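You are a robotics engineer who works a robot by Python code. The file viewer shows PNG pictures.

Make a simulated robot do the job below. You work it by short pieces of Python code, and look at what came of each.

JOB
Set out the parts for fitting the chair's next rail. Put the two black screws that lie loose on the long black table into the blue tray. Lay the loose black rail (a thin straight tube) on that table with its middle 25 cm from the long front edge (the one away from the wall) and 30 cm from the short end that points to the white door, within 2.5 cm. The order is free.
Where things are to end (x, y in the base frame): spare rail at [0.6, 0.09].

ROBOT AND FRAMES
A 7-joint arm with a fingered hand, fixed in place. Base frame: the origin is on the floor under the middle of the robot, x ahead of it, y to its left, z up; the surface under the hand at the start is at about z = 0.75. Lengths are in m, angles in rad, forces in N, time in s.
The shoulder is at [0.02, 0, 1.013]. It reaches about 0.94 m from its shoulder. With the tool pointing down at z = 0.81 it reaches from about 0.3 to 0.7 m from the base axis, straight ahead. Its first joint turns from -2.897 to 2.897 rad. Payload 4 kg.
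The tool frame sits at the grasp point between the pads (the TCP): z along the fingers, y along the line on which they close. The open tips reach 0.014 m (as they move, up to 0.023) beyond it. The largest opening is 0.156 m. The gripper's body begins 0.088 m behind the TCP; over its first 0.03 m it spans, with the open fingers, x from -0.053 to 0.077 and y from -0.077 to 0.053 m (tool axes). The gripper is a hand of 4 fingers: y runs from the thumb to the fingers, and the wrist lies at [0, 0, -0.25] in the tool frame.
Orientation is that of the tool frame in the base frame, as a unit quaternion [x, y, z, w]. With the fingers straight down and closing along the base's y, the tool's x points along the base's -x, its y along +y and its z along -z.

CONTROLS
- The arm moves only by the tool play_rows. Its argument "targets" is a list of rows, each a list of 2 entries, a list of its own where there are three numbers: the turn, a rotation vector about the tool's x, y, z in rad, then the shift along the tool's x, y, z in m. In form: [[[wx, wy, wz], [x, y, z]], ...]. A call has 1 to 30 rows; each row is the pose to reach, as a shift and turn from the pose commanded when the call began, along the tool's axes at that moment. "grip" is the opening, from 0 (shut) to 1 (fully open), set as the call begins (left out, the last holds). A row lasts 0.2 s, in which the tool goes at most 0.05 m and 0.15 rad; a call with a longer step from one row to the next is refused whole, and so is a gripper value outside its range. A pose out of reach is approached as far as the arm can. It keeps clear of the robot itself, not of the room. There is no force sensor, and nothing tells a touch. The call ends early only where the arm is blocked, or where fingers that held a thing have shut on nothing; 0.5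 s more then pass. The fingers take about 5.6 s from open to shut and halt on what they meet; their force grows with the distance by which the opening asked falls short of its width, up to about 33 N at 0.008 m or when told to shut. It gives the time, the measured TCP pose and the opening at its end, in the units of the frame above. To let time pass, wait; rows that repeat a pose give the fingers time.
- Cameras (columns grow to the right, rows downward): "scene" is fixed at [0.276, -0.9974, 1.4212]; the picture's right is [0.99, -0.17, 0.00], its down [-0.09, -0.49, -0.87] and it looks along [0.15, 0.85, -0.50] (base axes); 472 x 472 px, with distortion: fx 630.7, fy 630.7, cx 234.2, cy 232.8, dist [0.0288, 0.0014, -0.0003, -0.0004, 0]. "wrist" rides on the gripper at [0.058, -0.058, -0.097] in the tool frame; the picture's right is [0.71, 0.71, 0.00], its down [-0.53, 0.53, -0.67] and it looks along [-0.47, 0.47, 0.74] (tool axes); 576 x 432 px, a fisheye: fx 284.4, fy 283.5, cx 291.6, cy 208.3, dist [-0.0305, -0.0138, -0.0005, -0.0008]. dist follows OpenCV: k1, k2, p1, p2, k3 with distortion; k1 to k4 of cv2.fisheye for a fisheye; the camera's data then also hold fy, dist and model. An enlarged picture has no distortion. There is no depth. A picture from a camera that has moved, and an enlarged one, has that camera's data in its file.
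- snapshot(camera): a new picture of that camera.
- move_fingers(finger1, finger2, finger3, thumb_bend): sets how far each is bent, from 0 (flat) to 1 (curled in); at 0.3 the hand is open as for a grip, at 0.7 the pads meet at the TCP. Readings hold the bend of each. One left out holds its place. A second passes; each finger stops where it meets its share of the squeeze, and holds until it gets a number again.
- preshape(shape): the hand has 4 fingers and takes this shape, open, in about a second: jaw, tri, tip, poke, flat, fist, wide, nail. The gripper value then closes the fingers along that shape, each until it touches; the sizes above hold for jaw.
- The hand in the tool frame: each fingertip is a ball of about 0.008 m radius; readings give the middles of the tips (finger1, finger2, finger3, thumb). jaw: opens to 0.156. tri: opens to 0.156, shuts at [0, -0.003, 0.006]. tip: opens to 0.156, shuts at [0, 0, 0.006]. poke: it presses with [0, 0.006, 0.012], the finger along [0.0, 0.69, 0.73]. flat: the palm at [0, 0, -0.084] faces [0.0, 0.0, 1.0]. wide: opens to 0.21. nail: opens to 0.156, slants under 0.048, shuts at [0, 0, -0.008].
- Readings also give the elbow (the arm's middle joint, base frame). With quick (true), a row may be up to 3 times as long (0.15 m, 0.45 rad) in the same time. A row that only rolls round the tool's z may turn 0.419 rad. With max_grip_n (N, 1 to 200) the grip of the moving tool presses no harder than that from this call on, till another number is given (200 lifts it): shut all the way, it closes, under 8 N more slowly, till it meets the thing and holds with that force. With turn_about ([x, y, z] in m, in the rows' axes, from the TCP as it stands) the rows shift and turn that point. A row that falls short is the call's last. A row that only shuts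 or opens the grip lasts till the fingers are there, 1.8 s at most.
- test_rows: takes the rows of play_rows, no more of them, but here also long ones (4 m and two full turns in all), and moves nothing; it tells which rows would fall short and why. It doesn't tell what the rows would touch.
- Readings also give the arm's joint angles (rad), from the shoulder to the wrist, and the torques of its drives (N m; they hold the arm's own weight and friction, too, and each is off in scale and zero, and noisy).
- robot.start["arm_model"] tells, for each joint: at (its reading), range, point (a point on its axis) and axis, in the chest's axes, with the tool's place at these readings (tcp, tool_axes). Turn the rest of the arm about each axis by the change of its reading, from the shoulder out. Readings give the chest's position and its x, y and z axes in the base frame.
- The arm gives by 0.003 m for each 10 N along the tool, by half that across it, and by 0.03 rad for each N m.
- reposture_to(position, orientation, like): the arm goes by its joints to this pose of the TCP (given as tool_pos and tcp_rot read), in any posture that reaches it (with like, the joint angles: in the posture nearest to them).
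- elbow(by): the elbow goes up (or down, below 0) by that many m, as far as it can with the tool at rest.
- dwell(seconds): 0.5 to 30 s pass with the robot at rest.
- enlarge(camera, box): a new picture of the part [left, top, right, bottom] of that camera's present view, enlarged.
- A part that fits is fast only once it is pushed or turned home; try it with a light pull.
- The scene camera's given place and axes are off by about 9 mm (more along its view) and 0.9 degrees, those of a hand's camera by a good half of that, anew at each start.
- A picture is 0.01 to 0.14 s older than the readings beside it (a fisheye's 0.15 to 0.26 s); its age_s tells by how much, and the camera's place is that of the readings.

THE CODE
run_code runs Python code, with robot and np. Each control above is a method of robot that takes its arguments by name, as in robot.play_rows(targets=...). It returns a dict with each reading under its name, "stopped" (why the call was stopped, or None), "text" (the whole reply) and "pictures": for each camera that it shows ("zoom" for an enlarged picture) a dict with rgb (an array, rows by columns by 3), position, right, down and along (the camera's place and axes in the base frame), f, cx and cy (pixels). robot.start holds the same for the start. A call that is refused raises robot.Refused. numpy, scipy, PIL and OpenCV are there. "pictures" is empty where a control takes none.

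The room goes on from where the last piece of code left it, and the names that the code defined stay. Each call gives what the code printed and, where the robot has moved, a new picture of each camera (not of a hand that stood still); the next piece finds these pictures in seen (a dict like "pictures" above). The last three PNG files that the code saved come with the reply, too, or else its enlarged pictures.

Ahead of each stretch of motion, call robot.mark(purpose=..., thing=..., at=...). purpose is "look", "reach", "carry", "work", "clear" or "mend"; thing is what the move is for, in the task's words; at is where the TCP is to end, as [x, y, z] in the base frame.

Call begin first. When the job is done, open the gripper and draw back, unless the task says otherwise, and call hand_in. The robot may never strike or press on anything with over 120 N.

Request:
begin()

```text
The code runs in /workdir/runs/start0.
time: 0.0
tool_pos: [0.5096, 0.1367, 1.0813]
tcp_rot: [-0.001, 1.0, 0.001, 0.002]
width: 0.1559
shape: jaw
bend: [0.3, 0.3, 0.3, 0.3]
fingertips: [[0.0856, -0.0001, 0.006], [0.0003, 0.0857, 0.0057], [-0.0854, 0.0, 0.0058], [0.0002, -0.0857, 0.0056]]
joint angles: [2.039, -0.819, 1.576, 1.276, -2.302, -1.766, 1.325]
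joint torques: [-0.07, 15.6, -8.98, -5.37, -0.14, -0.06, -0.08]
elbow: [0.1606, 0.1931, 1.2363]
chest position: [-0.0002, 0.0001, 1.0125]
chest axes: [[1.0, -0.0002, 0.0], [0.0002, 1.0, 0.0], [0.0, 0.0, 1.0]]
at 0 s; pictures: scene, wrist
```

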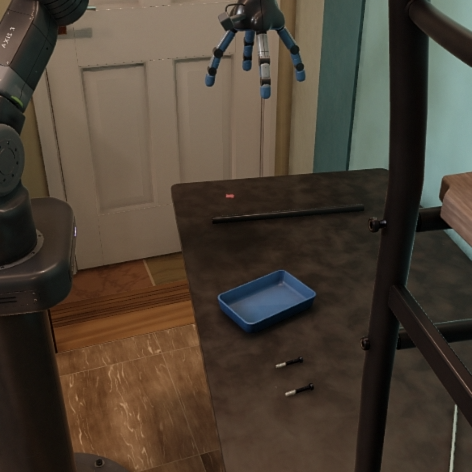

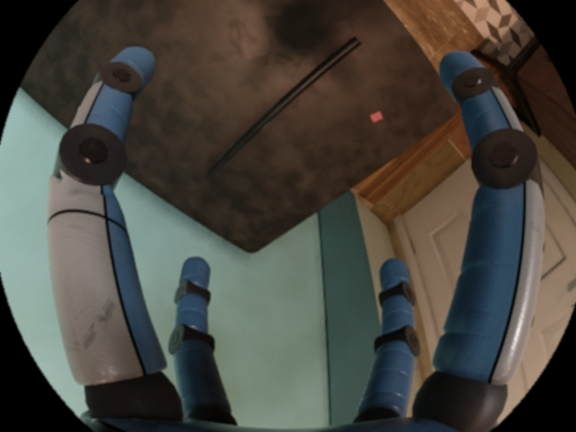

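```python
import numpy as np, cv2
from PIL import Image
S=robot.start
print(S.keys())
for c,p in S['pictures'].items():
    print(c,{k:(v if k!='rgb' else v.shape) for k,v in p.items()})
print(S['arm_model'])
Z={}
for n,b in dict(screws=[260,335,340,415],tray=[205,240,325,360],rail=[165,110,395,290]).items():
    r=robot.enlarge(camera='scene',box=b)
    Z[n]=r['pictures']['zoom']
    print(n,{k:(v if k!='rgb' else v.shape) for k,v in Z[n].items()})
```

```text
dict_keys(['stopped', 'text', 'time', 'tool_pos', 'tcp_rot', 'width', 'shape', 'bend', 'fingertips', 'joint angles', 'joint torques', 'elbow', 'chest position', 'chest axes', 'pictures', 'arm_model'])
scene {'position': array([ 0.276 , -0.9974,  1.4212]), 'right': array([ 0.9853, -0.1706,  0.    ]), 'down': array([-0.0856, -0.4943, -0.8651]), 'along': array([ 0.1476,  0.8524, -0.5016]), 'f': 630.7, 'cx': 234.2, 'cy': 232.8, 'fy': 630.7, 'dist': array([ 0.0288,  0.0014, -0.0003, -0.0004,  0.    ]), 'model': 'radial', 'age_s': 0.081, 'rgb': (472, 472, 3)}
wrist {'position': array([0.4515, 0.0788, 1.1778]), 'right': array([-0.7075,  0.7067, -0.0026]), 'down': array([0.5245, 0.5274, 0.6685]), 'along': array([ 0.4738,  0.4715, -0.7438]), 'f': 284.4, 'cx': 291.6, 'cy': 208.3, 'fy': 283.5, 'dist': array([-0.0305, -0.0138, -0.0005, -0.0008]), 'model': 'fisheye', 'age_s': 0.241, 'rgb': (432, 576, 3)}
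{'at': [2.03802, -0.81821, 1.57551, 1.27549, -2.30191, -1.7668, 1.32453], 'range': [[-2.86234, 2.86234], [-1.46608, 2.05949], [-2.56563, 2.56563], [0.03491, 2.56563], [-2.86234, 2.86234], [-2.00713, 0.95993], [-3.00197, 3.00197]], 'point': [[0.02, 0.0, -0.1647], [0.02, 0.0, 0.0], [0.0521, 0.0637, 0.0668], [0.1604, 0.1956, 0.2225], [0.2733, 0.1958, 0.2697], [0.509, 0.1367, 0.3182], [0.509, 0.1367, 0.2482]], 'axis': [[0.0, 0.0, -1.0], [0.8928, -0.4504, 0.0], [0.3288, 0.6517, 0.6835], [0.3037, 0.6124, -0.7299], [0.9512, -0.2385, 0.1956], [-0.2432, -0.97, -0.0001], [0.0009, -0.0001, -1.0]], 'slides': [False, False, False, False, False, False, False], 'tcp': [0.5092, 0.1367, 0.0678], 'tool_axes': [[-1.0, -0.0006, -0.0009], [-0.0006, 1.0, -0.0001], [0.0009, -0.0001, -1.0]]}
screws {'position': array([ 0.276 , -0.9974,  1.4212]), 'right': array([ 0.9853, -0.1706,  0.    ]), 'down': array([-0.0856, -0.4943, -0.8651]), 'along': array([ 0.1476,  0.8524, -0.5016]), 'f': 3724.4, 'cx': -152.1, 'cy': -602.4, 'age_s': 0.081, 'rgb': (472, 472, 3)}
tray {'position': array([ 0.276 , -0.9974,  1.4212]), 'right': array([ 0.9853, -0.1706,  0.    ]), 'down': array([-0.0856, -0.4943, -0.8651]), 'along': array([ 0.1476,  0.8524, -0.5016]), 'f': 2482.1, 'cx': 114.8, 'cy': -28.3, 'age_s': 0.081, 'rgb': (472, 472, 3)}
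rail {'position': array([ 0.276 , -0.9974,  1.4212]), 'right': array([ 0.9853, -0.1706,  0.    ]), 'down': array([-0.0856, -0.4943, -0.8651]), 'along': array([ 0.1476,  0.8524, -0.5016]), 'f': 1296.4, 'cx': 142.0, 'cy': 303.2, 'age_s': 0.081, 'rgb': (472, 472, 3)}
at 0 s; pictures: 002_zoom.png, 003_zoom.png, 004_zoom.png
```

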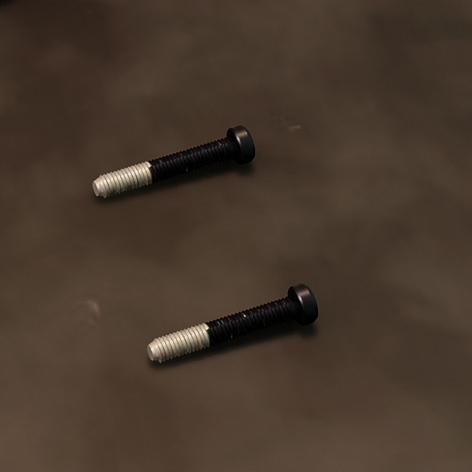

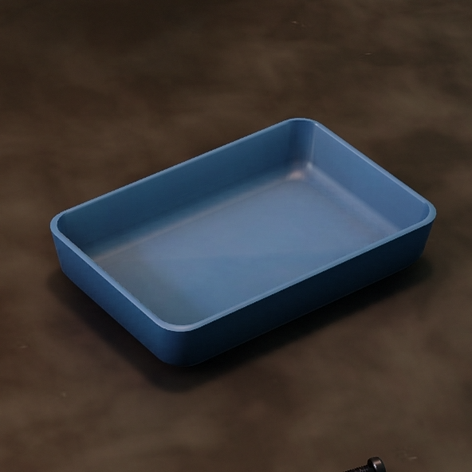

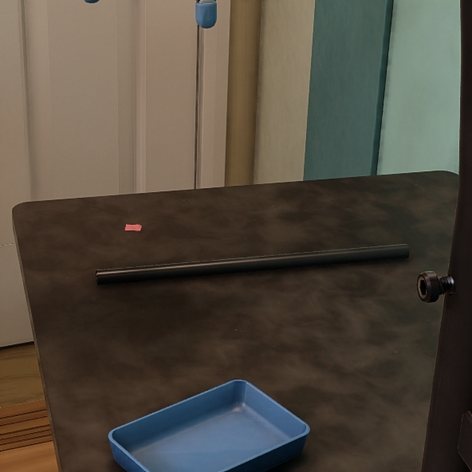

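```python
from scipy.spatial.transform import Rotation as R
def ray(p,u,v):
    fx=p['f'];fy=p.get('fy',fx)
    K=np.array([[fx,0,p['cx']],[0,fy,p['cy']],[0,0,1.]])
    pt=np.array([[[u,v]]],float)
    m=p.get('model')
    if m=='fisheye': x,y=cv2.fisheye.undistortPoints(pt,K,np.array(p['dist'],float)).ravel()
    elif m=='radial': x,y=cv2.undistortPoints(pt,K,np.array(p['dist'],float)).ravel()
    else: x,y=(u-p['cx'])/fx,(v-p['cy'])/fy
    d=np.array(p['right'])*x+np.array(p['down'])*y+np.array(p['along'])
    return d/np.linalg.norm(d)
def hit(p,u,v,z=0.75):
    d=ray(p,u,v);o=np.array(p['position']);return o+d*(z-o[2])/d[2]
def proj(p,X):
    X=np.atleast_2d(X)-np.array(p['position'])
    c=np.stack([X@p['right'],X@p['down'],X@p['along']],1)
    fx=p['f'];fy=p.get('fy',fx)
    K=np.array([[fx,0,p['cx']],[0,fy,p['cy']],[0,0,1.]])
    m=p.get('model')
    if m=='fisheye': return cv2.fisheye.projectPoints(c[None],np.zeros(3),np.zeros(3),K,np.array(p['dist'],float))[0].reshape(-1,2)
    return cv2.projectPoints(c,np.zeros(3),np.zeros(3),K,np.array(p['dist'],float) if m=='radial' else None)[0].reshape(-1,2)
def tri(obs):
    A=np.zeros((3,3));b=np.zeros(3)
    for p,u,v in obs:
        d=ray(p,u,v);M=np.eye(3)-np.outer(d,d);A+=M;b+=M@np.array(p['position'])
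    X=np.linalg.solve(A,b)
    return X,[np.linalg.norm(np.cross(X-p['position'],ray(p,u,v))) for p,u,v in obs]
np.set_printoptions(precision=4,suppress=True)
sc0=S['pictures']['scene'];wr0=S['pictures']['wrist']
for n,pts,z in [('screws',[(97,188),(248,143),(152,353),(311,302)],.754),('tray',[(52,222),(304,118),(437,211),(178,331)],.78),('rail',[(97,277),(408,251)],.758),('rail',[(133,227),(12,205),(458,171),(57,468),(230,187)],.75)]:
    for q in pts: print(n,q,hit(Z[n],*q,z))
for q in [(358,41),(211,172)]: print(hit(wr0,*q,.758))
for q in [(376,117),(252,253),(20,88),(385,2),(455,110)]: print(hit(wr0,*q,.75))
print(tri([(Z['rail'],133,227),(wr0,376,117)]))
print(tri([(Z['rail'],97,277),(wr0,358,41)]))
print(tri([(Z['rail'],408,251),(wr0,211,172)]))
Z['w_rail']=robot.enlarge(camera='wrist',box=[190,10,400,200])['pictures']['zoom']
Z['chair']=robot.enlarge(camera='scene',box=[236,100,472,336])['pictures']['zoom']
Z['hand']=robot.enlarge(camera='scene',box=[190,0,320,130])['pictures']['zoom']
```

```text
screws (97, 188) [ 0.4662 -0.2806  0.754 ]
screws (248, 143) [ 0.5097 -0.2705  0.754 ]
screws (152, 353) [ 0.466  -0.3411  0.754 ]
screws (311, 302) [ 0.5097 -0.3307  0.754 ]
tray (52, 222) [ 0.4002 -0.1188  0.78  ]
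tray (304, 118) [ 0.5286 -0.0572  0.78  ]
tray (437, 211) [ 0.5689 -0.1396  0.78  ]
tray (178, 331) [ 0.44   -0.2031  0.78  ]
rail (97, 277) [0.4337 0.1921 0.758 ]
rail (408, 251) [0.7779 0.1923 0.758 ]
rail (133, 227) [0.4931 0.3169 0.75  ]
rail (12, 205) [0.3611 0.3986 0.75  ]
rail (458, 171) [0.9198 0.4009 0.75  ]
rail (57, 468) [ 0.3551 -0.1186  0.75  ]
rail (230, 187) [0.6276 0.4036 0.75  ]
[0.4209 0.1822 0.758 ]
[0.7604 0.1766 0.758 ]
[0.4803 0.3042 0.75  ]
[0.8939 0.3854 0.75  ]
[ 0.9008 -0.3448  0.75  ]
[0.344  0.1606 0.75  ]
[0.3517 0.388  0.75  ]
(array([0.4847, 0.2977, 0.7604]), [np.float64(0.005184354082170684), np.float64(0.0051843540821708825)])
(array([0.4267, 0.1789, 0.7666]), [np.float64(0.005249763598786518), np.float64(0.005249763598786566)])
(array([0.7655, 0.1764, 0.7628]), [np.float64(0.006952821722957722), np.float64(0.006952821722957867)])
at 0 s; pictures: 005_zoom.png, 006_zoom.png, 007_zoom.png
```

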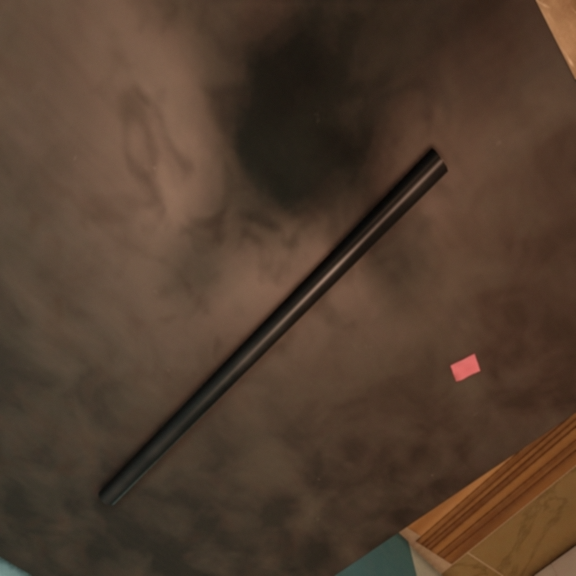

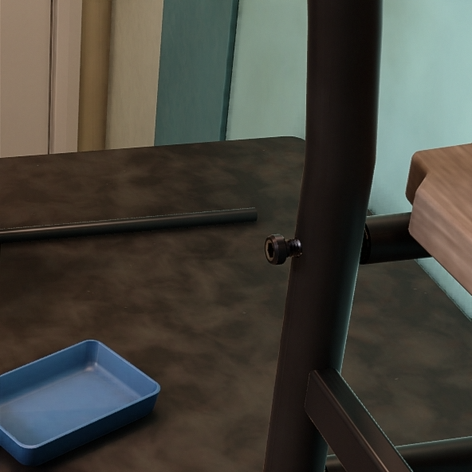

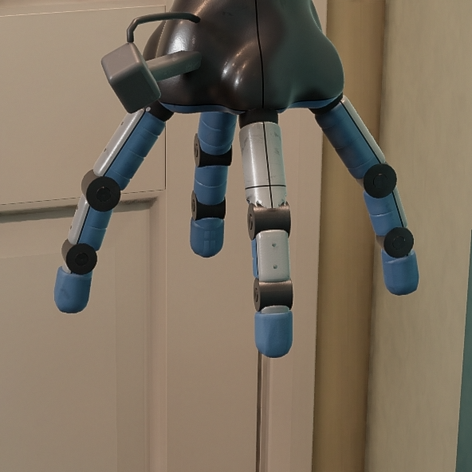

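```python
def pose(r): return np.array(r['tool_pos']),R.from_quat(r['tcp_rot'])
def tipsW(r):
    p,Q=pose(r);return p+Q.apply(np.array(r['fingertips']))
def tipzooms(r,cam,pic,half,idx=(0,1,2,3)):
    T=tipsW(r);out=[];ims=[]
    for i in idx:
        u,v=proj(pic,T[i])[0]
        z=robot.enlarge(camera=cam,box=[int(u-half),int(v-half),int(u+half),int(v+half)])['pictures']['zoom']
        out.append(z)
        im=z['rgb'].copy();c=proj(z,T[i])[0]
        rad=z['f']*0.008/((T[i]-z['position'])@z['along'])
        cv2.circle(im,(int(c[0]),int(c[1])),int(rad),(255,255,0),1);cv2.circle(im,(int(c[0]),int(c[1])),2,(255,255,0),-1)
        print(cam,i,c,rad,im.shape,z['f'],z['cx'],z['cy'],z['along'])
        ims.append(im)
    return out,ims
tw,ims=tipzooms(S,'wrist',wr0,48)
Image.fromarray(np.vstack([np.hstack(ims[:2]),np.hstack(ims[2:])])).save('tw.png')
ts,ims=tipzooms(S,'scene',sc0,30)
Image.fromarray(np.vstack([np.hstack(ims[:2]),np.hstack(ims[2:])])).save('ts.png')
```

```text
wrist 0 [210.9058 365.4576] 68.92094994937122 (576, 576, 3) 781.0 -309.8 820.0 [ 0.4738  0.4715 -0.7438]
wrist 1 [253.8626 260.7691] 63.21650542578413 (576, 576, 3) 1350.6 -227.9 -37.7 [ 0.4738  0.4715 -0.7438]
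wrist 2 [323.5875 260.3917] 63.31856951746414 (576, 576, 3) 1355.2 800.3 -38.4 [ 0.4738  0.4715 -0.7438]
wrist 3 [368.2804 362.8186] 68.72626667402503 (576, 576, 3) 777.4 887.8 814.3 [ 0.4738  0.4715 -0.7438]
scene 0 [238.6771 235.8837] 34.20004842338638 (472, 472, 3) 4967.6 442.1 1405.5 [ 0.1476  0.8524 -0.5016]
scene 1 [237.2116 240.3507] 31.857699005241564 (472, 472, 3) 4967.6 151.1 1530.9 [ 0.1476  0.8524 -0.5016]
scene 2 [239.9725 242.2207] 33.4749179394707 (472, 472, 3) 4967.6 -265.6 1452.4 [ 0.1476  0.8524 -0.5016]
scene 3 [240.8545 240.6456] 36.07771596332269 (472, 472, 3) 4967.6 9.5 1319.3 [ 0.1476  0.8524 -0.5016]
at 0 s; pictures: tw.png, ts.png
```

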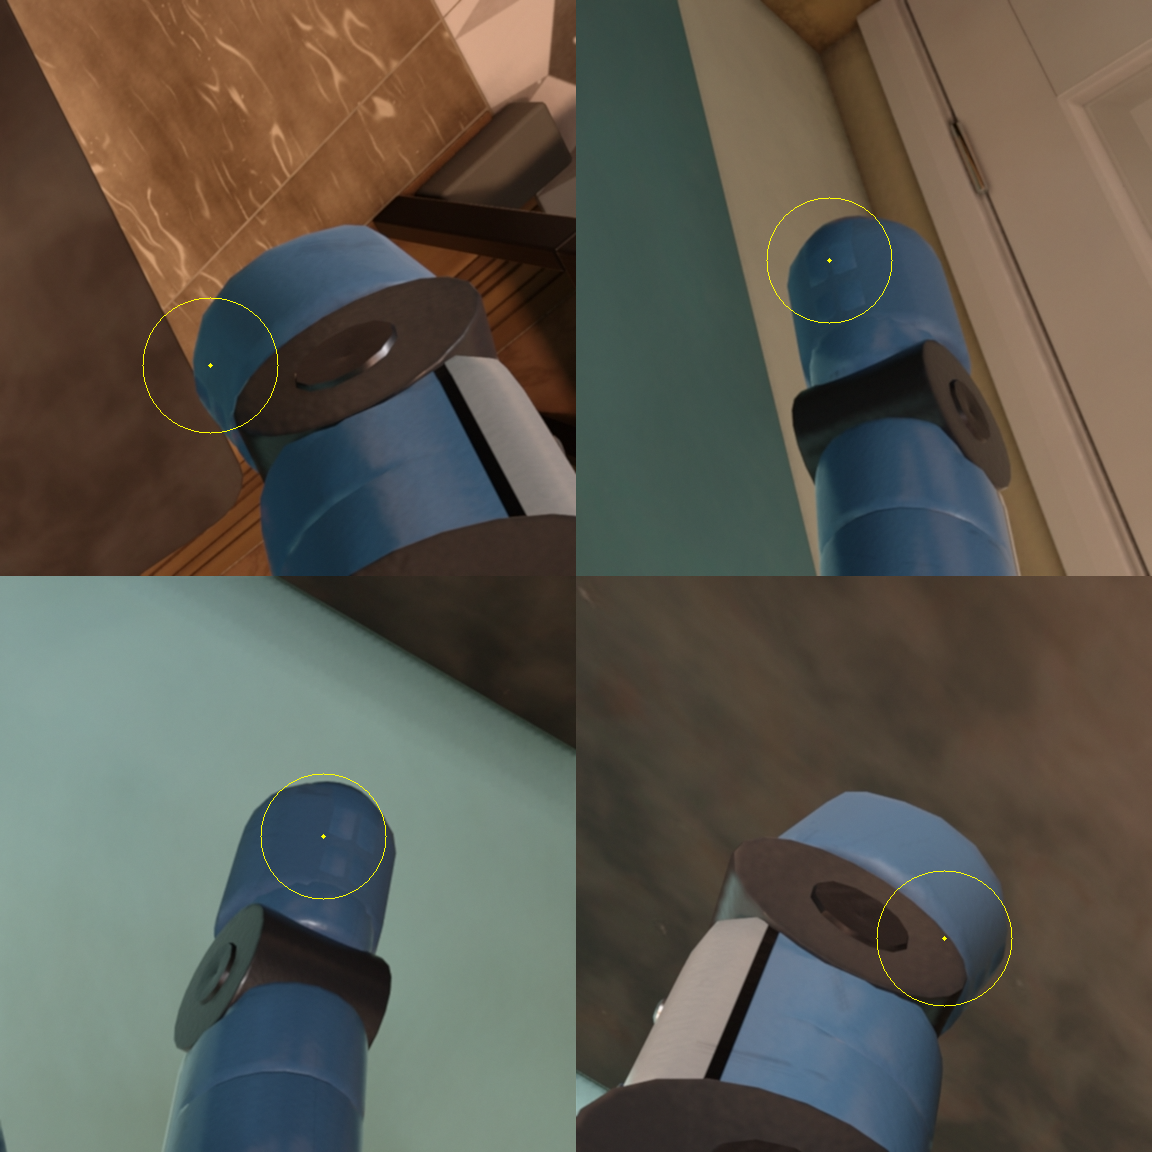

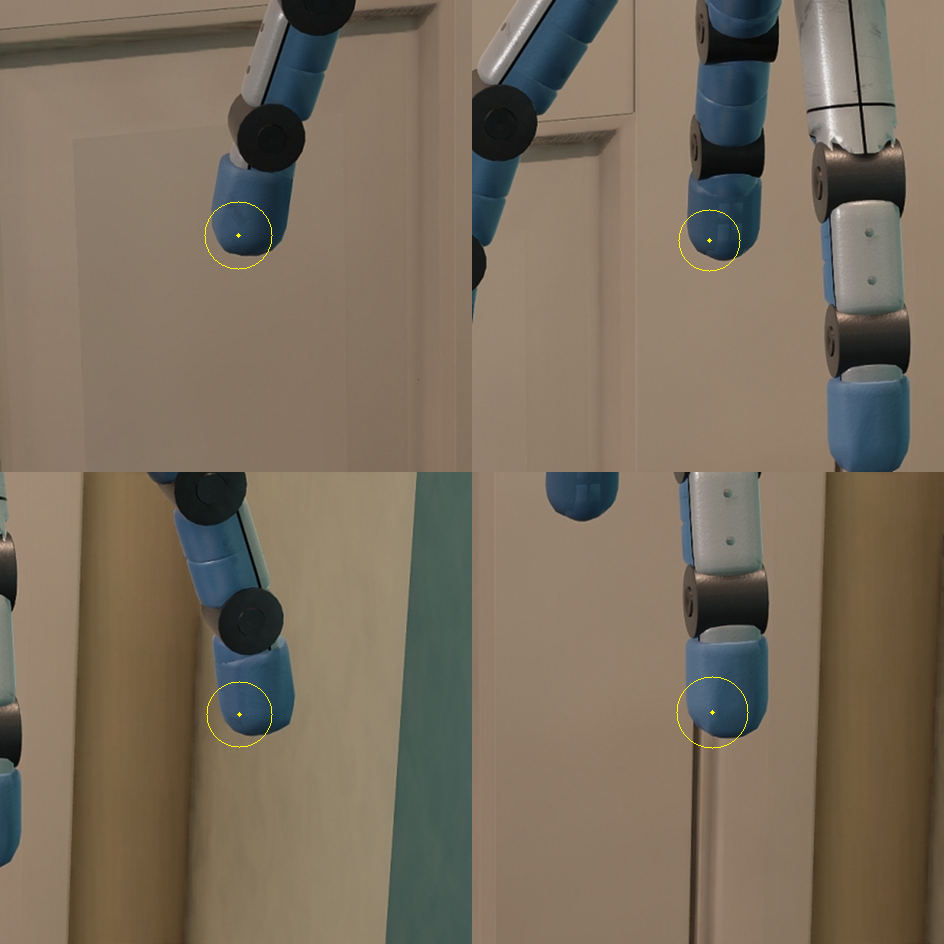

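```python
from scipy.spatial.transform import Slerp
Q0=R.from_quat([0,1,0,0])
def down(yaw): return R.from_euler('z',yaw,degrees=True)*Q0
cmd={'p':np.array(S['tool_pos'],float),'Q':Q0}
LOG=[]
def show(r):
    p,Q=pose(r)
    print('t',r['time'],'pos',p,'err',p-cmd['p'],'roterr',(Q*cmd['Q'].inv()).as_rotvec(),'w',r['width'],'stopped',r['stopped'])
    print(' tips',np.array(r['fingertips']).tolist(),'bend',r['bend'])
    print(' q',r['joint angles'],'tau',r['joint torques'],'elbow',r['elbow'])
def to_rows(poses):
    return [[(cmd['Q'].inv()*Q).as_rotvec().tolist(),cmd['Q'].inv().apply(p-cmd['p']).tolist()] for p,Q in poses]
def play(poses,**k):
    r=robot.play_rows(targets=to_rows(poses),**k)
    cmd['p'],cmd['Q']=np.array(poses[-1][0],float),poses[-1][1]
    LOG.append(r);show(r);return r
def ease(t): return 0.5-0.5*np.cos(np.pi*t)
def bez(ctrl,Q1,n,start=None,Qs=None):
    from math import comb
    P=np.array([cmd['p'] if start is None else start]+list(ctrl),float);m=len(P)-1
    u=np.linspace(0,1,400)[:,None]
    C=sum(comb(m,i)*u**i*(1-u)**(m-i)*P[i] for i in range(m+1))
    L=np.r_[0,np.cumsum(np.linalg.norm(np.diff(C,axis=0),axis=1))]+np.arange(400)*1e-12
    sl=Slerp([0,1],R.concatenate([cmd['Q'] if Qs is None else Qs,Q1]))
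    out=[]
    for i in range(1,n+1):
        s=ease(i/n)
        out.append((np.array([np.interp(s*L[-1],L,C[:,j]) for j in range(3)]),sl(min(s,1))))
    return out
print(S['tool_pos'],S['tcp_rot'])
tgt=[0.595,0.182,0.85]
ps=bez([[0.595,0.182,0.98],tgt],down(-45),14)
t=robot.test_rows(targets=to_rows(ps+[(np.array([0.595,0.182,0.772]),down(-45)),(np.array([0.6,0.09,0.772]),down(-45)),(np.array([0.485,-0.28,0.86]),down(13)),(np.array([0.485,-0.34,0.755]),down(13))]))
print(t['text'])
```

```text
[0.5096, 0.1367, 1.0813] [-0.001, 1.0, 0.001, 0.002]
would fall short: row 18 (row 18: joint 1 at its end (1 is at the shoulder); short by 0.112 m and 0.0 rad; another posture of the arm reaches the last pose)
fingertips at the last pose, as now bent (base frame): [[0.401, -0.359, 0.749], [0.466, -0.256, 0.749], [0.569, -0.321, 0.749], [0.505, -0.424, 0.749]]
at 0 s; pictures: scene, wrist
```

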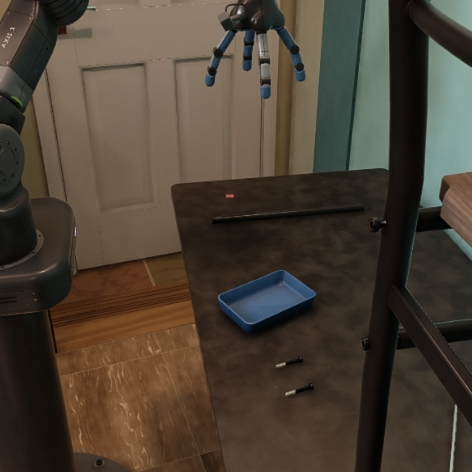

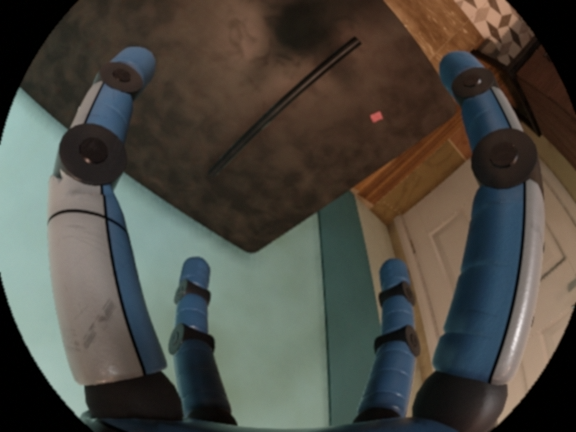

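```python
AM=S['arm_model'];q0=np.array(AM['at']);RNG=np.array(AM['range']);PT=np.array(AM['point']);AX=np.array(AM['axis']);AX/=np.linalg.norm(AX,axis=1)[:,None]
CH=np.array([0,0,1.013])
def fk(q):
    Rm=np.eye(3);t=np.zeros(3);pts=[]
    for i in range(7):
        pts.append(Rm@PT[i]+t+CH)
        Ri=R.from_rotvec(AX[i]*(q[i]-q0[i])).as_matrix()
        t=t+Rm@(PT[i]-Ri@PT[i]);Rm=Rm@Ri
    return Rm@np.array(AM['tcp'])+t+CH,R.from_matrix(Rm@np.array(AM['tool_axes']).T),np.array(pts)
from scipy.optimize import least_squares
def ik(p,Q,qs,fix=None):
    def f(q):
        a,B,_=fk(q)
        e=np.r_[a-p,0.3*(B*Q.inv()).as_rotvec(),1e-4*(q-qs)]
        if fix is not None: e=np.r_[e,q[fix[0]]-fix[1]]
        return e
    s=least_squares(f,np.clip(qs,RNG[:,0]+1e-3,RNG[:,1]-1e-3),bounds=(RNG[:,0],RNG[:,1]))
    return s.x,np.linalg.norm(s.fun[:6])
for name,p,Q in [('rail',[0.6,0.09,0.772],down(-45)),('s2',[0.485,-0.34,0.755],down(13)),('s1',[0.485,-0.28,0.755],down(13)),('tray',[0.48,-0.135,0.8],down(13))]:
    print(name)
    q=q0.copy()
    for j1 in [2.0,2.3,2.6,2.75,2.85]:
        q,e=ik(np.array(p),Q,q,(0,j1));print('  A',q,round(e,4),fk(q)[2][3])
    q=q0+np.array([-np.pi,1.638,-np.pi,0,0,0,0])
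    for j1 in [-0.9,-0.6,-0.3,0,0.3,0.6,0.9]:
        q,e=ik(np.array(p),Q,q,(0,j1));print('  B',q,round(e,4),fk(q)[2][3])
```

```text
rail
  A [ 2.0158 -1.4661  1.6315  1.6638 -1.6559 -1.3682  1.823 ] 0.0631 [0.1931 0.2766 1.0448]
  A [ 2.3    -1.3451  1.8139  1.3432 -1.8497 -1.3918  1.9074] 0.0 [0.2598 0.2141 1.0771]
  A [ 2.6    -0.9393  2.5254  1.3432 -2.569  -1.0373  2.185 ] 0.0 [0.2718 0.1263 1.1807]
  A [ 2.7368 -1.0363  2.5656  1.1309 -2.55   -1.1938  2.1638] 0.0396 [0.3003 0.098  1.152 ]
  A [ 2.8324 -1.1883  2.5656  0.8227 -2.533  -1.3871  2.2192] 0.0686 [0.3251 0.0762 1.1056]
  B [-0.8983  1.549  -1.5706  1.3862 -1.5907 -1.5593  1.8682] 0.0072 [0.252  0.2315 1.0201]
  B [-0.6     0.9769 -0.7201  1.3434 -2.4686 -1.0692  2.1339] 0.0 [0.2696 0.141  1.172 ]
  B [-0.3023  0.8659 -0.2614  1.3343 -2.8623 -0.978   2.3279] 0.0107 [0.282  0.0716 1.1966]
  B [-0.0137  0.7972  0.0094  1.459  -2.8623 -0.8603  2.1962] 0.0712 [0.279  0.0039 1.2139]
  B [ 0.2812  0.6995  0.2838  1.7013 -2.8623 -0.6468  2.0687] 0.1218 [ 0.2507 -0.0558  1.2392]
  B [ 0.5777  0.6308  0.544   1.9202 -2.8623 -0.4643  1.9614] 0.1644 [ 0.213  -0.1028  1.2572]
  B [ 0.8751  0.539   0.7987  2.1222 -2.8623 -0.3508  1.8989] 0.2029 [ 0.1619 -0.1284  1.2792]
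s2
  A [ 1.9926  0.124   1.2239  2.3424 -2.8623 -0.4187  0.3159] 0.2331 [ 0.0303 -0.0626  1.3346]
  A [ 2.3426 -1.4661  1.6405  2.1082 -1.587  -1.1139  0.0305] 0.1727 [0.2727 0.2064 1.0445]
  A [ 2.6257 -1.4661  1.6526  1.8586 -1.6261 -1.2536  0.0049] 0.1015 [0.3204 0.1276 1.044 ]
  A [ 2.7666 -1.4661  1.6641  1.7183 -1.6467 -1.3259  0.0078] 0.0659 [0.3353 0.0843 1.0436]
  A [ 2.8605 -1.4661  1.6749  1.6164 -1.6619 -1.3733  0.018 ] 0.0424 [0.3419 0.0544 1.0432]
  B [-0.8579  1.8552 -1.5706  2.1487 -1.2922 -1.3415  0.0703] 0.1838 [0.2527 0.2121 0.9216]
  B [-0.5713  1.6373 -1.5706  1.9042 -1.4832 -1.3541  0.0093] 0.1138 [0.3136 0.1444 0.9913]
  B [-0.2894  1.5957 -1.5706  1.618  -1.5367 -1.4811  0.0149] 0.0428 [0.3427 0.0572 1.0049]
  B [-0.      2.0109 -2.0828  1.401  -1.0105 -1.9443  0.1685] 0.0 [ 0.3225 -0.0325  0.8908]
  B [ 0.2935  2.0595 -2.4457  1.0927 -0.6694 -2.0071  0.382 ] 0.0457 [ 0.3012 -0.11    0.8854]
  B [ 0.6025  1.5902 -1.5681  0.0349 -1.5856 -1.7388  0.7055] 0.0887 [ 0.2672 -0.2153  1.0066]
  B [ 0.8489  1.5822 -0.07    0.0349 -2.8623 -1.732   0.5047] 0.1386 [ 0.233  -0.2459  0.9721]
s1
  A [ 2.0457 -1.4661  1.6324  2.2991 -1.5636 -1.0647  0.1322] 0.1997 [0.2013 0.2713 1.0448]
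  A [ 2.3323 -1.4661  1.6381  2.0758 -1.6011 -1.1941  0.0771] 0.1314 [0.2706 0.209  1.0445]
  A [ 2.6153 -1.4661  1.6548  1.8238 -1.6383 -1.3367  0.0529] 0.0606 [0.319  0.1308 1.0439]
  A [ 2.7563 -1.4661  1.6703  1.6796 -1.6591 -1.4077  0.0592] 0.0253 [0.3345 0.0875 1.0434]
  A [ 2.8505 -1.4661  1.6845  1.5733 -1.6754 -1.4531  0.0735] 0.002 [0.3413 0.0576 1.0428]
  B [-0.866   1.727  -1.5707  2.1159 -1.4062 -1.3522  0.0972] 0.1431 [0.2569 0.2209 0.9623]
  B [-0.5816  1.6145 -1.5707  1.8708 -1.5132 -1.4294  0.054 ] 0.073 [0.3124 0.1476 0.9988]
  B [-0.2994  1.5918 -1.5706  1.5748 -1.5493 -1.5658  0.0686] 0.0023 [0.3422 0.0604 1.0061]
  B [-0.008   2.0595 -2.1716  1.367  -0.9239 -2.0071  0.2748] 0.0364 [ 0.3177 -0.0284  0.8787]
  B [ 0.2902  2.0595 -2.5513  0.9907 -0.5682 -2.0071  0.5265] 0.0874 [ 0.3035 -0.1064  0.8874]
  B [ 0.5875  1.6117 -2.5656  0.0349 -0.5278 -1.8015  0.7426] 0.1173 [ 0.2807 -0.198   1.0309]
  B [ 0.8324  1.6292 -2.5656  0.0349 -0.3164 -1.8167  0.5209] 0.1826 [ 0.2251 -0.2555  1.0252]
tray
  A [ 2.0231 -1.272   1.571   2.1805 -1.7959 -1.1938  0.297 ] 0.1014 [0.1895 0.2637 1.1089]
  A [ 2.3082 -1.4008  1.571   1.9525 -1.7214 -1.4365  0.229 ] 0.0336 [0.2634 0.2126 1.0681]
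  A [ 2.6    -0.8495  2.0565  1.8296 -2.2613 -1.038   0.4379] 0.0 [0.2564 0.1038 1.215 ]
  A [ 2.75   -0.6965  2.2893  1.8296 -2.4901 -0.9215  0.5834] 0.0 [0.2413 0.061  1.2471]
  A [ 2.85   -0.6349  2.4267  1.8297 -2.6116 -0.8775  0.6672] 0.0 [0.2338 0.0387 1.2585]
  B [-0.8886  1.3857 -1.5706  1.9995 -1.7293 -1.3948  0.2383] 0.0471 [0.2508 0.225  1.073 ]
  B [-0.6     0.9488 -1.195   1.8299 -2.143  -1.1179  0.3715] 0.0 [0.2646 0.1253 1.1917]
  B [-0.3     0.6392 -0.726   1.8298 -2.6022 -0.8805  0.6607] 0.0 [0.2343 0.0404 1.2578]
  B [-0.0008  0.5465 -0.3617  1.8271 -2.8623 -0.817   0.8383] 0.0057 [ 0.2191 -0.0131  1.2732]
  B [ 0.2944  0.5133 -0.1049  1.8656 -2.8623 -0.7617  0.7563] 0.0445 [ 0.2028 -0.0595  1.2785]
  B [ 0.5916  0.4553  0.1602  1.9775 -2.8623 -0.6569  0.6771] 0.0789 [ 0.1696 -0.0934  1.2894]
  B [ 0.8903  0.385   0.4303  2.1141 -2.8623 -0.5531  0.6158] 0.1083 [ 0.1288 -0.1097  1.3021]
at 0 s; pictures: none, as the robot has not moved
```

```python
qB=np.array([-0.6,0.977,-0.72,1.343,-2.469,-1.069,2.134])
for name,p,Q,js in [('s2',[0.485,-0.34,0.755],down(13),[-0.1,0,0.1,0.2,0.3,0.35]),('s1',[0.485,-0.28,0.755],down(13),[-0.2,0,0.1,0.2]),('s2h',[0.485,-0.34,0.86],down(13),[-0.1,0,0.1,0.2,0.3])]:
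    print(name)
    for j1 in js:
        q,e=ik(np.array(p),Q,np.array([j1,0.9,-0.6,1.4,-2.6,-1,0.4]),(0,j1));print('  B',q,round(e,4),fk(q)[2][3])
def jpath(qa,qb,verbose=False):
    a=fk(qa)[0];b=fk(qb)[0];d=(b-a);mx=0
    for s in np.linspace(0,1,11):
        p,Q,pts=fk(qa+(qb-qa)*s)
        u=np.clip((p-a)@d/(d@d+1e-9),0,1);dev=np.linalg.norm(p-a-u*d);mx=max(mx,dev)
        if verbose: print('    ',round(s,1),p,round(dev,3),Q.apply([0,0,1]),pts[3])
    return mx
for z in [0.86,0.95]:
  for j1 in [-1.0,-0.9,-0.8,-0.7,-0.6]:
    q,e=ik(np.array([0.595,0.182,z]),down(-45),qB,(0,j1));print(z,q,round(e,4),jpath(q0,q))
q,e=ik(np.array([0.595,0.182,0.86]),down(-45),qB,(0,-0.7));jpath(q0,q,True)
print('later option')
qa,e=ik(np.array([0.6,0.09,0.86]),down(-45),np.array([2.45,-1.1,2.1,1.34,-2.2,-1.2,2]),(0,2.45))
qb,e=ik(np.array([0.485,-0.28,0.86]),down(13),np.array([0,0.9,-0.6,1.4,-2.6,-1,0.4]),(0,0.1));jpath(qa,qb,True)
```

```text
s2
  B [-0.1     1.4378 -1.4048  1.4011 -1.7314 -1.4314  0.0651] 0.0 [ 0.3457 -0.0043  1.0501]
  B [ 0.      1.1634 -1.0584  1.4011 -2.0986 -1.1845  0.1565] 0.0 [ 0.3263 -0.0325  1.1253]
  B [ 0.1     1.038  -0.8453  1.4011 -2.3181 -1.073   0.2479] 0.0 [ 0.3089 -0.057   1.1571]
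  B [ 0.2     0.9588 -0.6654  1.4011 -2.499  -1.0032  0.3378] 0.0 [ 0.2932 -0.0789  1.1761]
  B [ 0.3     0.9057 -0.501   1.4011 -2.6609 -0.957   0.4262] 0.0 [ 0.2788 -0.0988  1.1883]
  B [ 0.35    0.8863 -0.4224  1.4011 -2.7374 -0.9401  0.47  ] 0.0 [ 0.272  -0.1083  1.1926]
s1
  B [-0.2     1.1707 -1.1529  1.5637 -2.0068 -1.1907  0.1514] 0.0 [0.3266 0.0274 1.1259]
  B [ 0.      0.9207 -0.7721  1.5637 -2.4026 -0.9692  0.3352] 0.0 [ 0.2954 -0.026   1.1889]
  B [ 0.1     0.8559 -0.6168  1.5637 -2.5568 -0.9131  0.4243] 0.0 [ 0.2824 -0.048   1.2035]
  B [ 0.2     0.8111 -0.4707  1.5636 -2.6987 -0.8747  0.5116] 0.0 [ 0.2705 -0.0681  1.2132]
s2h
  B [-0.1     1.2898 -1.5049  1.3584 -1.8592 -1.5675  0.0954] 0.0 [ 0.3358 -0.0057  1.101 ]
  B [ 0.      0.9716 -1.0796  1.3584 -2.2867 -1.3059  0.2397] 0.0 [ 0.2989 -0.0329  1.1822]
  B [ 0.1     0.8561 -0.8586  1.3584 -2.4868 -1.2194  0.3362] 0.0 [ 0.2778 -0.0543  1.2081]
  B [ 0.2     0.7855 -0.6746  1.3583 -2.6411 -1.1693  0.4187] 0.0 [ 0.2613 -0.0727  1.2227]
  B [ 0.3     0.7391 -0.5075  1.3583 -2.7726 -1.1378  0.4931] 0.0 [ 0.2473 -0.0893  1.2318]
0.86 [-0.9981  1.3634 -1.5705  1.2672 -1.7671 -1.6132  2.0811] 0.009 0.3094468108736383
0.86 [-0.9     1.1037 -1.1818  1.2065 -2.1508 -1.4142  2.1902] 0.0 0.29301792503907287
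0.86 [-0.8     0.957  -0.9005  1.2065 -2.4139 -1.2982  2.2924] 0.0 0.28193866568234927
0.86 [-0.7     0.8762 -0.687   1.2065 -2.5999 -1.2378  2.3785] 0.0 0.2735386457049714
0.86 [-0.6     0.8255 -0.4989  1.2065 -2.7549 -1.2012  2.4562] 0.0 0.265042366179807
0.95 [-0.9966  1.1852 -1.5705  1.2021 -1.9293 -1.6701  2.1263] 0.0173 0.3133482580341622
0.95 [-0.9     1.1381 -1.4538  1.0726 -2.0058 -1.6783  2.1855] 0.0 0.3248054819933518
0.95 [-0.8     0.8996 -0.9993  1.0726 -2.42   -1.4959  2.3217] 0.0 0.30553871691642176
0.95 [-0.7     0.8094 -0.7487  1.0726 -2.621  -1.4343  2.4082] 0.0 0.29511127459184044
0.95 [-0.6     0.7564 -0.5393  1.0726 -2.7758 -1.4003  2.4807] 0.0 0.28544207556407497
     0.0 [0.5092 0.1367 1.0808] 0.0 [ 0.0009 -0.0001 -1.    ] [0.1604 0.1956 1.2355]
     0.1 [0.4808 0.1643 1.1949] 0.121 [ 0.2429  0.0809 -0.9667] [0.0922 0.1797 1.2775]
     0.2 [0.4502 0.1561 1.2839] 0.212 [ 0.4037  0.2199 -0.8881] [0.0426 0.1382 1.3094]
     0.3 [0.4387 0.1207 1.3356] 0.265 [ 0.4778  0.366  -0.7986] [0.0205 0.0825 1.3303]
     0.4 [0.4568 0.078  1.3428] 0.274 [ 0.4808  0.4853 -0.7303] [0.0289 0.0271 1.3396]
     0.5 [0.4994 0.0498 1.3054] 0.241 [ 0.4316  0.5623 -0.7054] [ 0.0637 -0.0142  1.3376]
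     0.6 [0.5501 0.0485 1.2306] 0.179 [ 0.3433  0.5888 -0.7318] [ 0.1153 -0.031   1.3252]
     0.7 [0.5898 0.073  1.1314] 0.114 [ 0.2274  0.554  -0.8009] [ 0.1708 -0.0187  1.3035]
     0.8 [0.6077 0.1111 1.025 ] 0.083 [ 0.1046  0.4438 -0.89  ] [0.2169 0.0215 1.2743]
     0.9 [0.6057 0.1491 0.9293] 0.041 [ 0.0127  0.2525 -0.9675] [0.2426 0.0828 1.239 ]
     1.0 [0.595 0.182 0.86 ] 0.0 [ 0.  0. -1.] [0.2408 0.155  1.1994]
later option
     0.0 [0.6  0.09 0.86] 0.0 [-0.  0. -1.] [0.2485 0.1508 1.1934]
     0.1 [0.6139 0.0995 1.0049] 0.146 [ 0.253  -0.0589 -0.9657] [0.1881 0.1659 1.2404]
     0.2 [0.5973 0.0907 1.1398] 0.28 [ 0.4638 -0.0443 -0.8848] [0.1282 0.1562 1.2802]
     0.3 [0.5655 0.0513 1.2415] 0.382 [ 0.6084  0.009  -0.7936] [0.0789 0.124  1.3107]
     0.4 [ 0.5382 -0.0156  1.2932] 0.434 [ 0.685   0.0722 -0.725 ] [0.0484 0.076  1.3306]
     0.5 [ 0.5277 -0.0939  1.2882] 0.428 [ 0.7007  0.1303 -0.7014] [0.0413 0.0218 1.3394]
     0.6 [ 0.5329 -0.1639  1.2307] 0.371 [ 0.6601  0.1773 -0.73  ] [ 0.0579 -0.0282  1.3374]
     0.7 [ 0.5415 -0.2129  1.1359] 0.278 [ 0.5621  0.2061 -0.801 ] [ 0.094  -0.0646  1.3258]
     0.8 [ 0.5388 -0.2412  1.026 ] 0.171 [ 0.4074  0.2009 -0.8909] [ 0.1426 -0.0809  1.3061]
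     0.9 [ 0.5179 -0.2594  0.9264] 0.071 [ 0.2092  0.1385 -0.968 ] [ 0.1949 -0.0739  1.2802]
     1.0 [ 0.485 -0.28   0.86 ] 0.0 [ 0.  0. -1.] [ 0.2422 -0.0441  1.25  ]
at 0 s; pictures: none, as the robot has not moved
```

```python
hov=np.array([0.595,0.182,0.87])
like,e=ik(hov,down(-45),qB,(0,-0.65))
print(like,e)
robot.mark(purpose='reach',thing='loose black rail',at=[0.595,0.182,0.772])
try:
    r=robot.reposture_to(position=hov.tolist(),orientation=down(-45).as_quat().tolist(),like=like.tolist())
    cmd['p'],cmd['Q']=hov,down(-45);LOG.append(r);show(r);print(r['text'])
except robot.Refused as ex: print('refused',ex)
```

```text
[-0.65    0.837  -0.5939  1.1963 -2.6861 -1.2369  2.4223] 3.35767559868109e-08
t 7.0 pos [0.5952 0.1816 0.8702] err [ 0.0002 -0.0004  0.0002] roterr [ 0.0018 -0.0008  0.0014] w 0.1559 stopped None
 tips [[0.0856, -0.0001, 0.006], [0.0003, 0.0857, 0.0057], [-0.0854, 0.0, 0.0058], [0.0002, -0.0857, 0.0056]] bend [0.3, 0.3, 0.3, 0.3]
 q [-0.672, 0.85, -0.639, 1.196, -2.648, -1.244, 2.402] tau [-0.54, -19.89, -6.06, -6.99, -0.03, 0.09, -0.13] elbow [0.2428, 0.1466, 1.2065]
time: 7.0
tool_pos: [0.5952, 0.1816, 0.8702]
tcp_rot: [0.382, 0.924, 0.001, 0.0]
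width: 0.1559
shape: jaw
bend: [0.3, 0.3, 0.3, 0.3]
fingertips: [[0.0856, -0.0001, 0.006], [0.0003, 0.0857, 0.0057], [-0.0854, 0.0, 0.0058], [0.0002, -0.0857, 0.0056]]
joint angles: [-0.672, 0.85, -0.639, 1.196, -2.648, -1.244, 2.402]
joint torques: [-0.54, -19.89, -6.06, -6.99, -0.03, 0.09, -0.13]
elbow: [0.2428, 0.1466, 1.2065]
chest position: [-0.0002, 0.0001, 1.0125]
chest axes: [[1.0, 0.0, 0.0], [0.0, 1.0, 0.0], [0.0, 0.0, 1.0]]
at 7 s; pictures: scene, wrist
```

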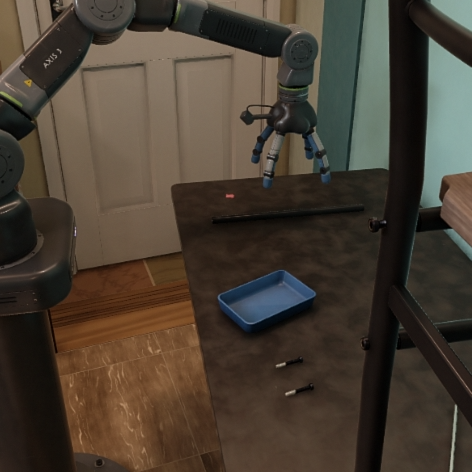

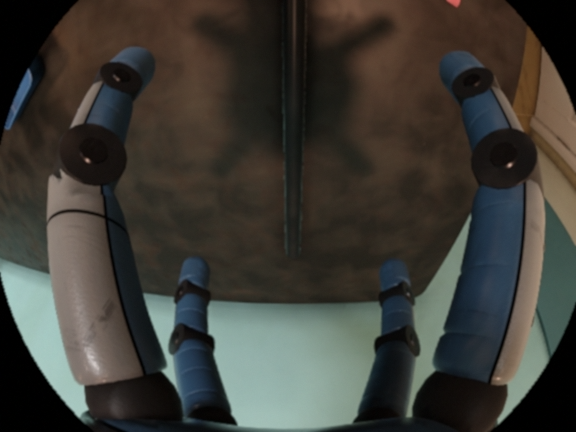

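```python
r1=r;wr1=seen['wrist'];sc1=seen['scene']
def br(im,g=0.6): return (255*(im/255.)**g).astype(np.uint8)
ts1,ims=tipzooms(r1,'scene',sc1,30)
Image.fromarray(np.vstack([np.hstack(ims[:2]),np.hstack(ims[2:])])).save('ts.png')
E=lambda c,b: robot.enlarge(camera=c,box=[int(x) for x in b])['pictures']['zoom']
Z['w1_end']=E('wrist',[245,210,341,306]);Z['w1_mid']=E('wrist',[245,40,341,136]);Z['w1_pink']=E('wrist',[400,0,496,96]);Z['w1_corner']=E('wrist',[380,230,476,326])
ims=[br(Z[k]['rgb']) for k in ['w1_end','w1_mid','w1_pink','w1_corner']]
Image.fromarray(np.vstack([np.hstack(ims[:2]),np.hstack(ims[2:])])).save('w1.png')
Z['s_near']=E('scene',[165,170,245,250]);Z['s_far']=E('scene',[320,155,400,235])
Image.fromarray(np.hstack([br(Z[k]['rgb']) for k in ['s_near','s_far']])).save('s1.png')
```

```text
scene 0 [236.3937 240.393 ] 28.924075246686716 (472, 472, 3) 4967.6 79.9 793.4 [ 0.1476  0.8524 -0.5016]
scene 1 [242.4512 239.5897] 28.50948083001565 (472, 472, 3) 4960.9 -336.3 823.7 [ 0.1476  0.8524 -0.5016]
scene 2 [243.009  236.0168] 30.831961564816663 (472, 472, 3) 4967.6 -463.2 635.8 [ 0.1476  0.8524 -0.5016]
scene 3 [243.0806 239.5275] 31.22970654766305 (472, 472, 3) 4960.9 -6.5 603.9 [ 0.1476  0.8524 -0.5016]
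at 7 s; pictures: ts.png, w1.png, s1.png
```

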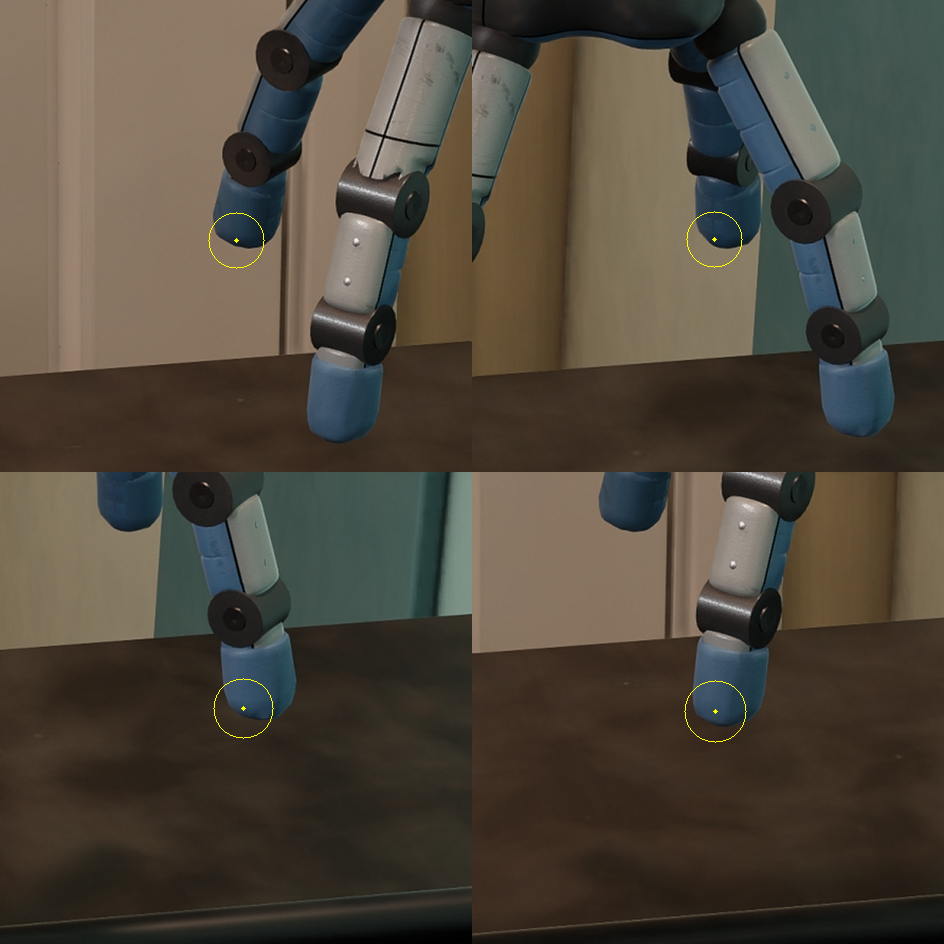

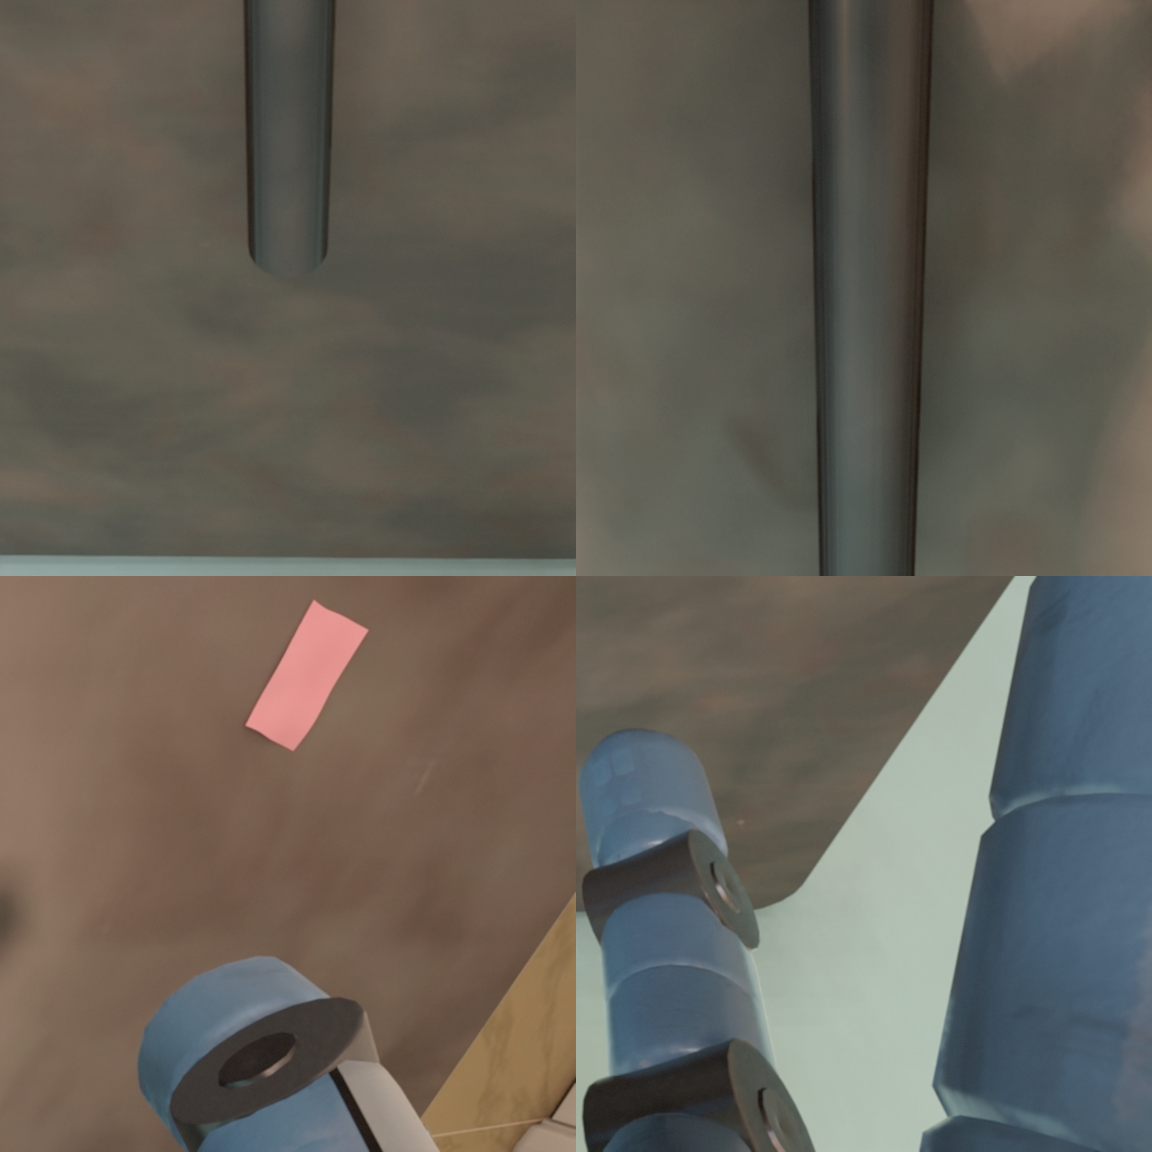

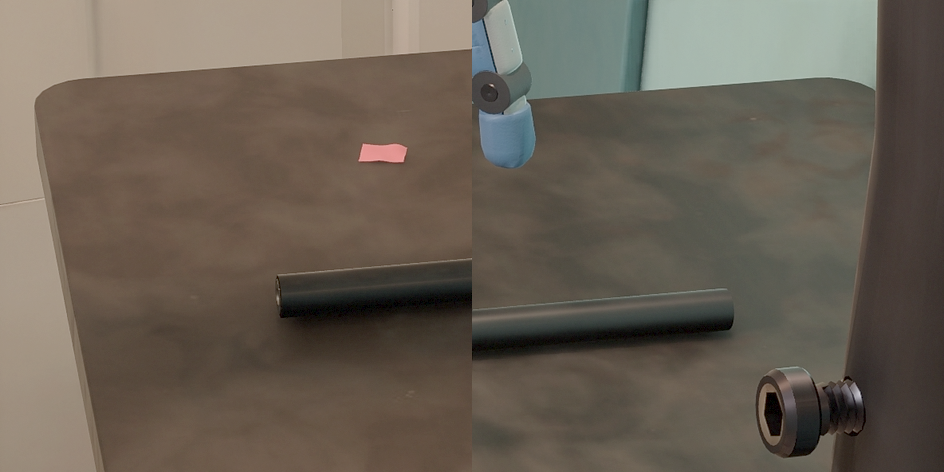

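```python
def corr(p,x):
    # x: 6 errors in the camera's own axes
    A=np.array([p['right'],p['down'],p['along']]).T
    B=A@R.from_rotvec(x[3:]).as_matrix()
    q=dict(p);q['position']=np.array(p['position'])+A@x[:3];q['right'],q['down'],q['along']=B.T
    return q
def isscene(p): return abs(p['position'][1]+0.9974)<1e-3
def hubW(r,i,side,h):
    p,Q=pose(r);t=np.array(r['fingertips'][i]);rad=np.array([[1,0,0],[0,1,0],[-1,0,0],[0,-1,0]][i],float)
    return p+Q.apply(t+rad*h[0]+np.array(side,float)*h[1]+np.array([0,0,h[2]]))
HUB=[(S,tw[0],0,(0,-1,0),345,354),(S,tw[1],1,(1,0,0),392,408),(S,tw[2],2,(0,-1,0),218,396),(S,tw[3],3,(1,0,0),284,340),
 (S,ts[0],0,(0,-1,0),272,137),(S,ts[2],2,(0,-1,0),251,149),(r1,ts1[0],0,(0,-1,0),245,159),(r1,ts1[2],2,(0,-1,0),233,146),(r1,ts1[3],3,(-1,0,0),295,147)]
TIP=[(S,ts[0],0,250.5,217.5),(S,ts[1],1,251.5,223.5),(S,ts[2],2,256,226),(S,ts[3],3,254.5,225.5),(r1,ts1[0],0,246.5,215.5),(r1,ts1[1],1,256,216),(r1,ts1[2],2,259.5,211.5),(r1,ts1[3],3,256.5,218.5),(S,tw[1],1,290,288),(S,tw[2],2,316,280)]
PTS={'pink':(0.0005,[(Z['w_rail'],465.5,367.5),(Z['w1_pink'],306,101),(Z['s_near'],383,153)]),
 'railfar':(0.008,[(Z['w_rail'],106,497),(Z['w1_end'],288,249),(Z['s_far'],258,309.5)]),
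 'railnear':(0.008,[(Z['w_rail'],440,159),(Z['s_near'],279,296.5)]),
 'speck':(0.0,[(Z['w1_corner'],164,246),(Z['s_far'],280,118)])}
def bundle(verbose=True):
    names=list(PTS)
    x0=np.r_[np.zeros(12),0.75,0,0.01,-0.02,0,0,np.concatenate([hit(*PTS[n][1][0],0.75)[:2] for n in names])]
    def f(x,pr=False):
        C=lambda p: corr(p,x[:6] if isscene(p) else x[6:12])
        e=[x[:3]/np.array([.005,.005,.009]),x[3:6]/0.009,x[6:9]/0.003,x[9:12]/0.005,[(x[12]-.75)/.02],[x[16]/.002,(x[17]+.001)/.002]]
        def res(p,X,u,v,smm,tag):
            c=C(p);d=np.linalg.norm(X-c['position']);dd=ray(c,u,v)
            w=np.cross(dd,X-c['position'])
            if pr: print(tag,round(np.linalg.norm(w)*1000,2),end='; ')
            return w/np.hypot(smm,d*(0.0004 if isscene(p) else 0.002))
        for r,p,i,s,u,v in HUB: e.append(res(p,hubW(r,i,s,x[13:16]),u,v,.0004,'hub'))
        for r,p,i,u,v in TIP: e.append(res(p,hubW(r,i,(0,0,0),[x[16],0,x[17]]),u,v,.001,'tip'))
        for k,n in enumerate(names):
            X=np.r_[x[18+2*k:20+2*k],x[12]+PTS[n][0]]
            for p,u,v in PTS[n][1]: e.append(res(p,X,u,v,.0005,n))
        return np.concatenate(e)
    s=least_squares(f,x0,x_scale=0.01);sd=np.sqrt(np.diag(np.linalg.inv(s.jac.T@s.jac)));x=s.x
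    if verbose:
        f(x,True);print();print('cost',s.cost,'scene',x[:6],'wrist',x[6:12],sd[6:12],'table',x[12],sd[12],'hub',x[13:18])
        for k,n in enumerate(names): print(n,x[18+2*k:20+2*k],sd[18+2*k:20+2*k])
    return x
CAL=bundle()
def C(p): return corr(p,CAL[:6] if isscene(p) else CAL[6:12])
zt=CAL[12]
for v,a,b in [(5,232,358),(570,244,339)]:
    print(hit(C(Z['w1_mid']),a,v,zt+.008),hit(C(Z['w1_mid']),b,v,zt+.008))
for q in [(36,110),(103,468),(150,73),(460,51)]: print(hit(C(Z['s_near']),*q,zt))
```

```text
hub 0.35; hub 0.45; hub 0.23; hub 0.31; hub 0.31; hub 0.51; hub 0.58; hub 0.37; hub 0.83; tip 0.33; tip 0.41; tip 0.47; tip 0.57; tip 0.82; tip 0.34; tip 0.94; tip 0.44; tip 0.55; tip 0.15; pink 0.24; pink 0.04; pink 0.17; railfar 1.66; railfar 1.21; railfar 0.47; railnear 0.16; railnear 0.18; speck 0.61; speck 0.28; 
cost 12.36056652580972 scene [-0.0017 -0.0008 -0.0097 -0.004  -0.0018  0.0003] wrist [-0.0012 -0.0002  0.0053 -0.0053 -0.006  -0.0091] [0.0004 0.0012 0.0014 0.002  0.0023 0.0022] table 0.7519563081327685 0.0018312566582463833 hub [-0.0034  0.0079 -0.0235  0.001  -0.0025]
pink [0.4862 0.3014] [0.0007 0.001 ]
railfar [0.7709 0.1804] [0.001  0.0009]
railnear [0.4274 0.1796] [0.0008 0.0011]
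speck [0.8454 0.3577] [0.0014 0.0016]
[0.5443 0.1719 0.76  ] [0.5442 0.188  0.76  ]
[0.6228 0.1724 0.76  ] [0.6226 0.1883 0.76  ]
[0.3534 0.3649 0.752 ]
[0.3528 0.0841 0.752 ]
[0.403  0.3914 0.752 ]
[0.5339 0.3902 0.752 ]
at 7 s; pictures: none, as the robot has not moved
```

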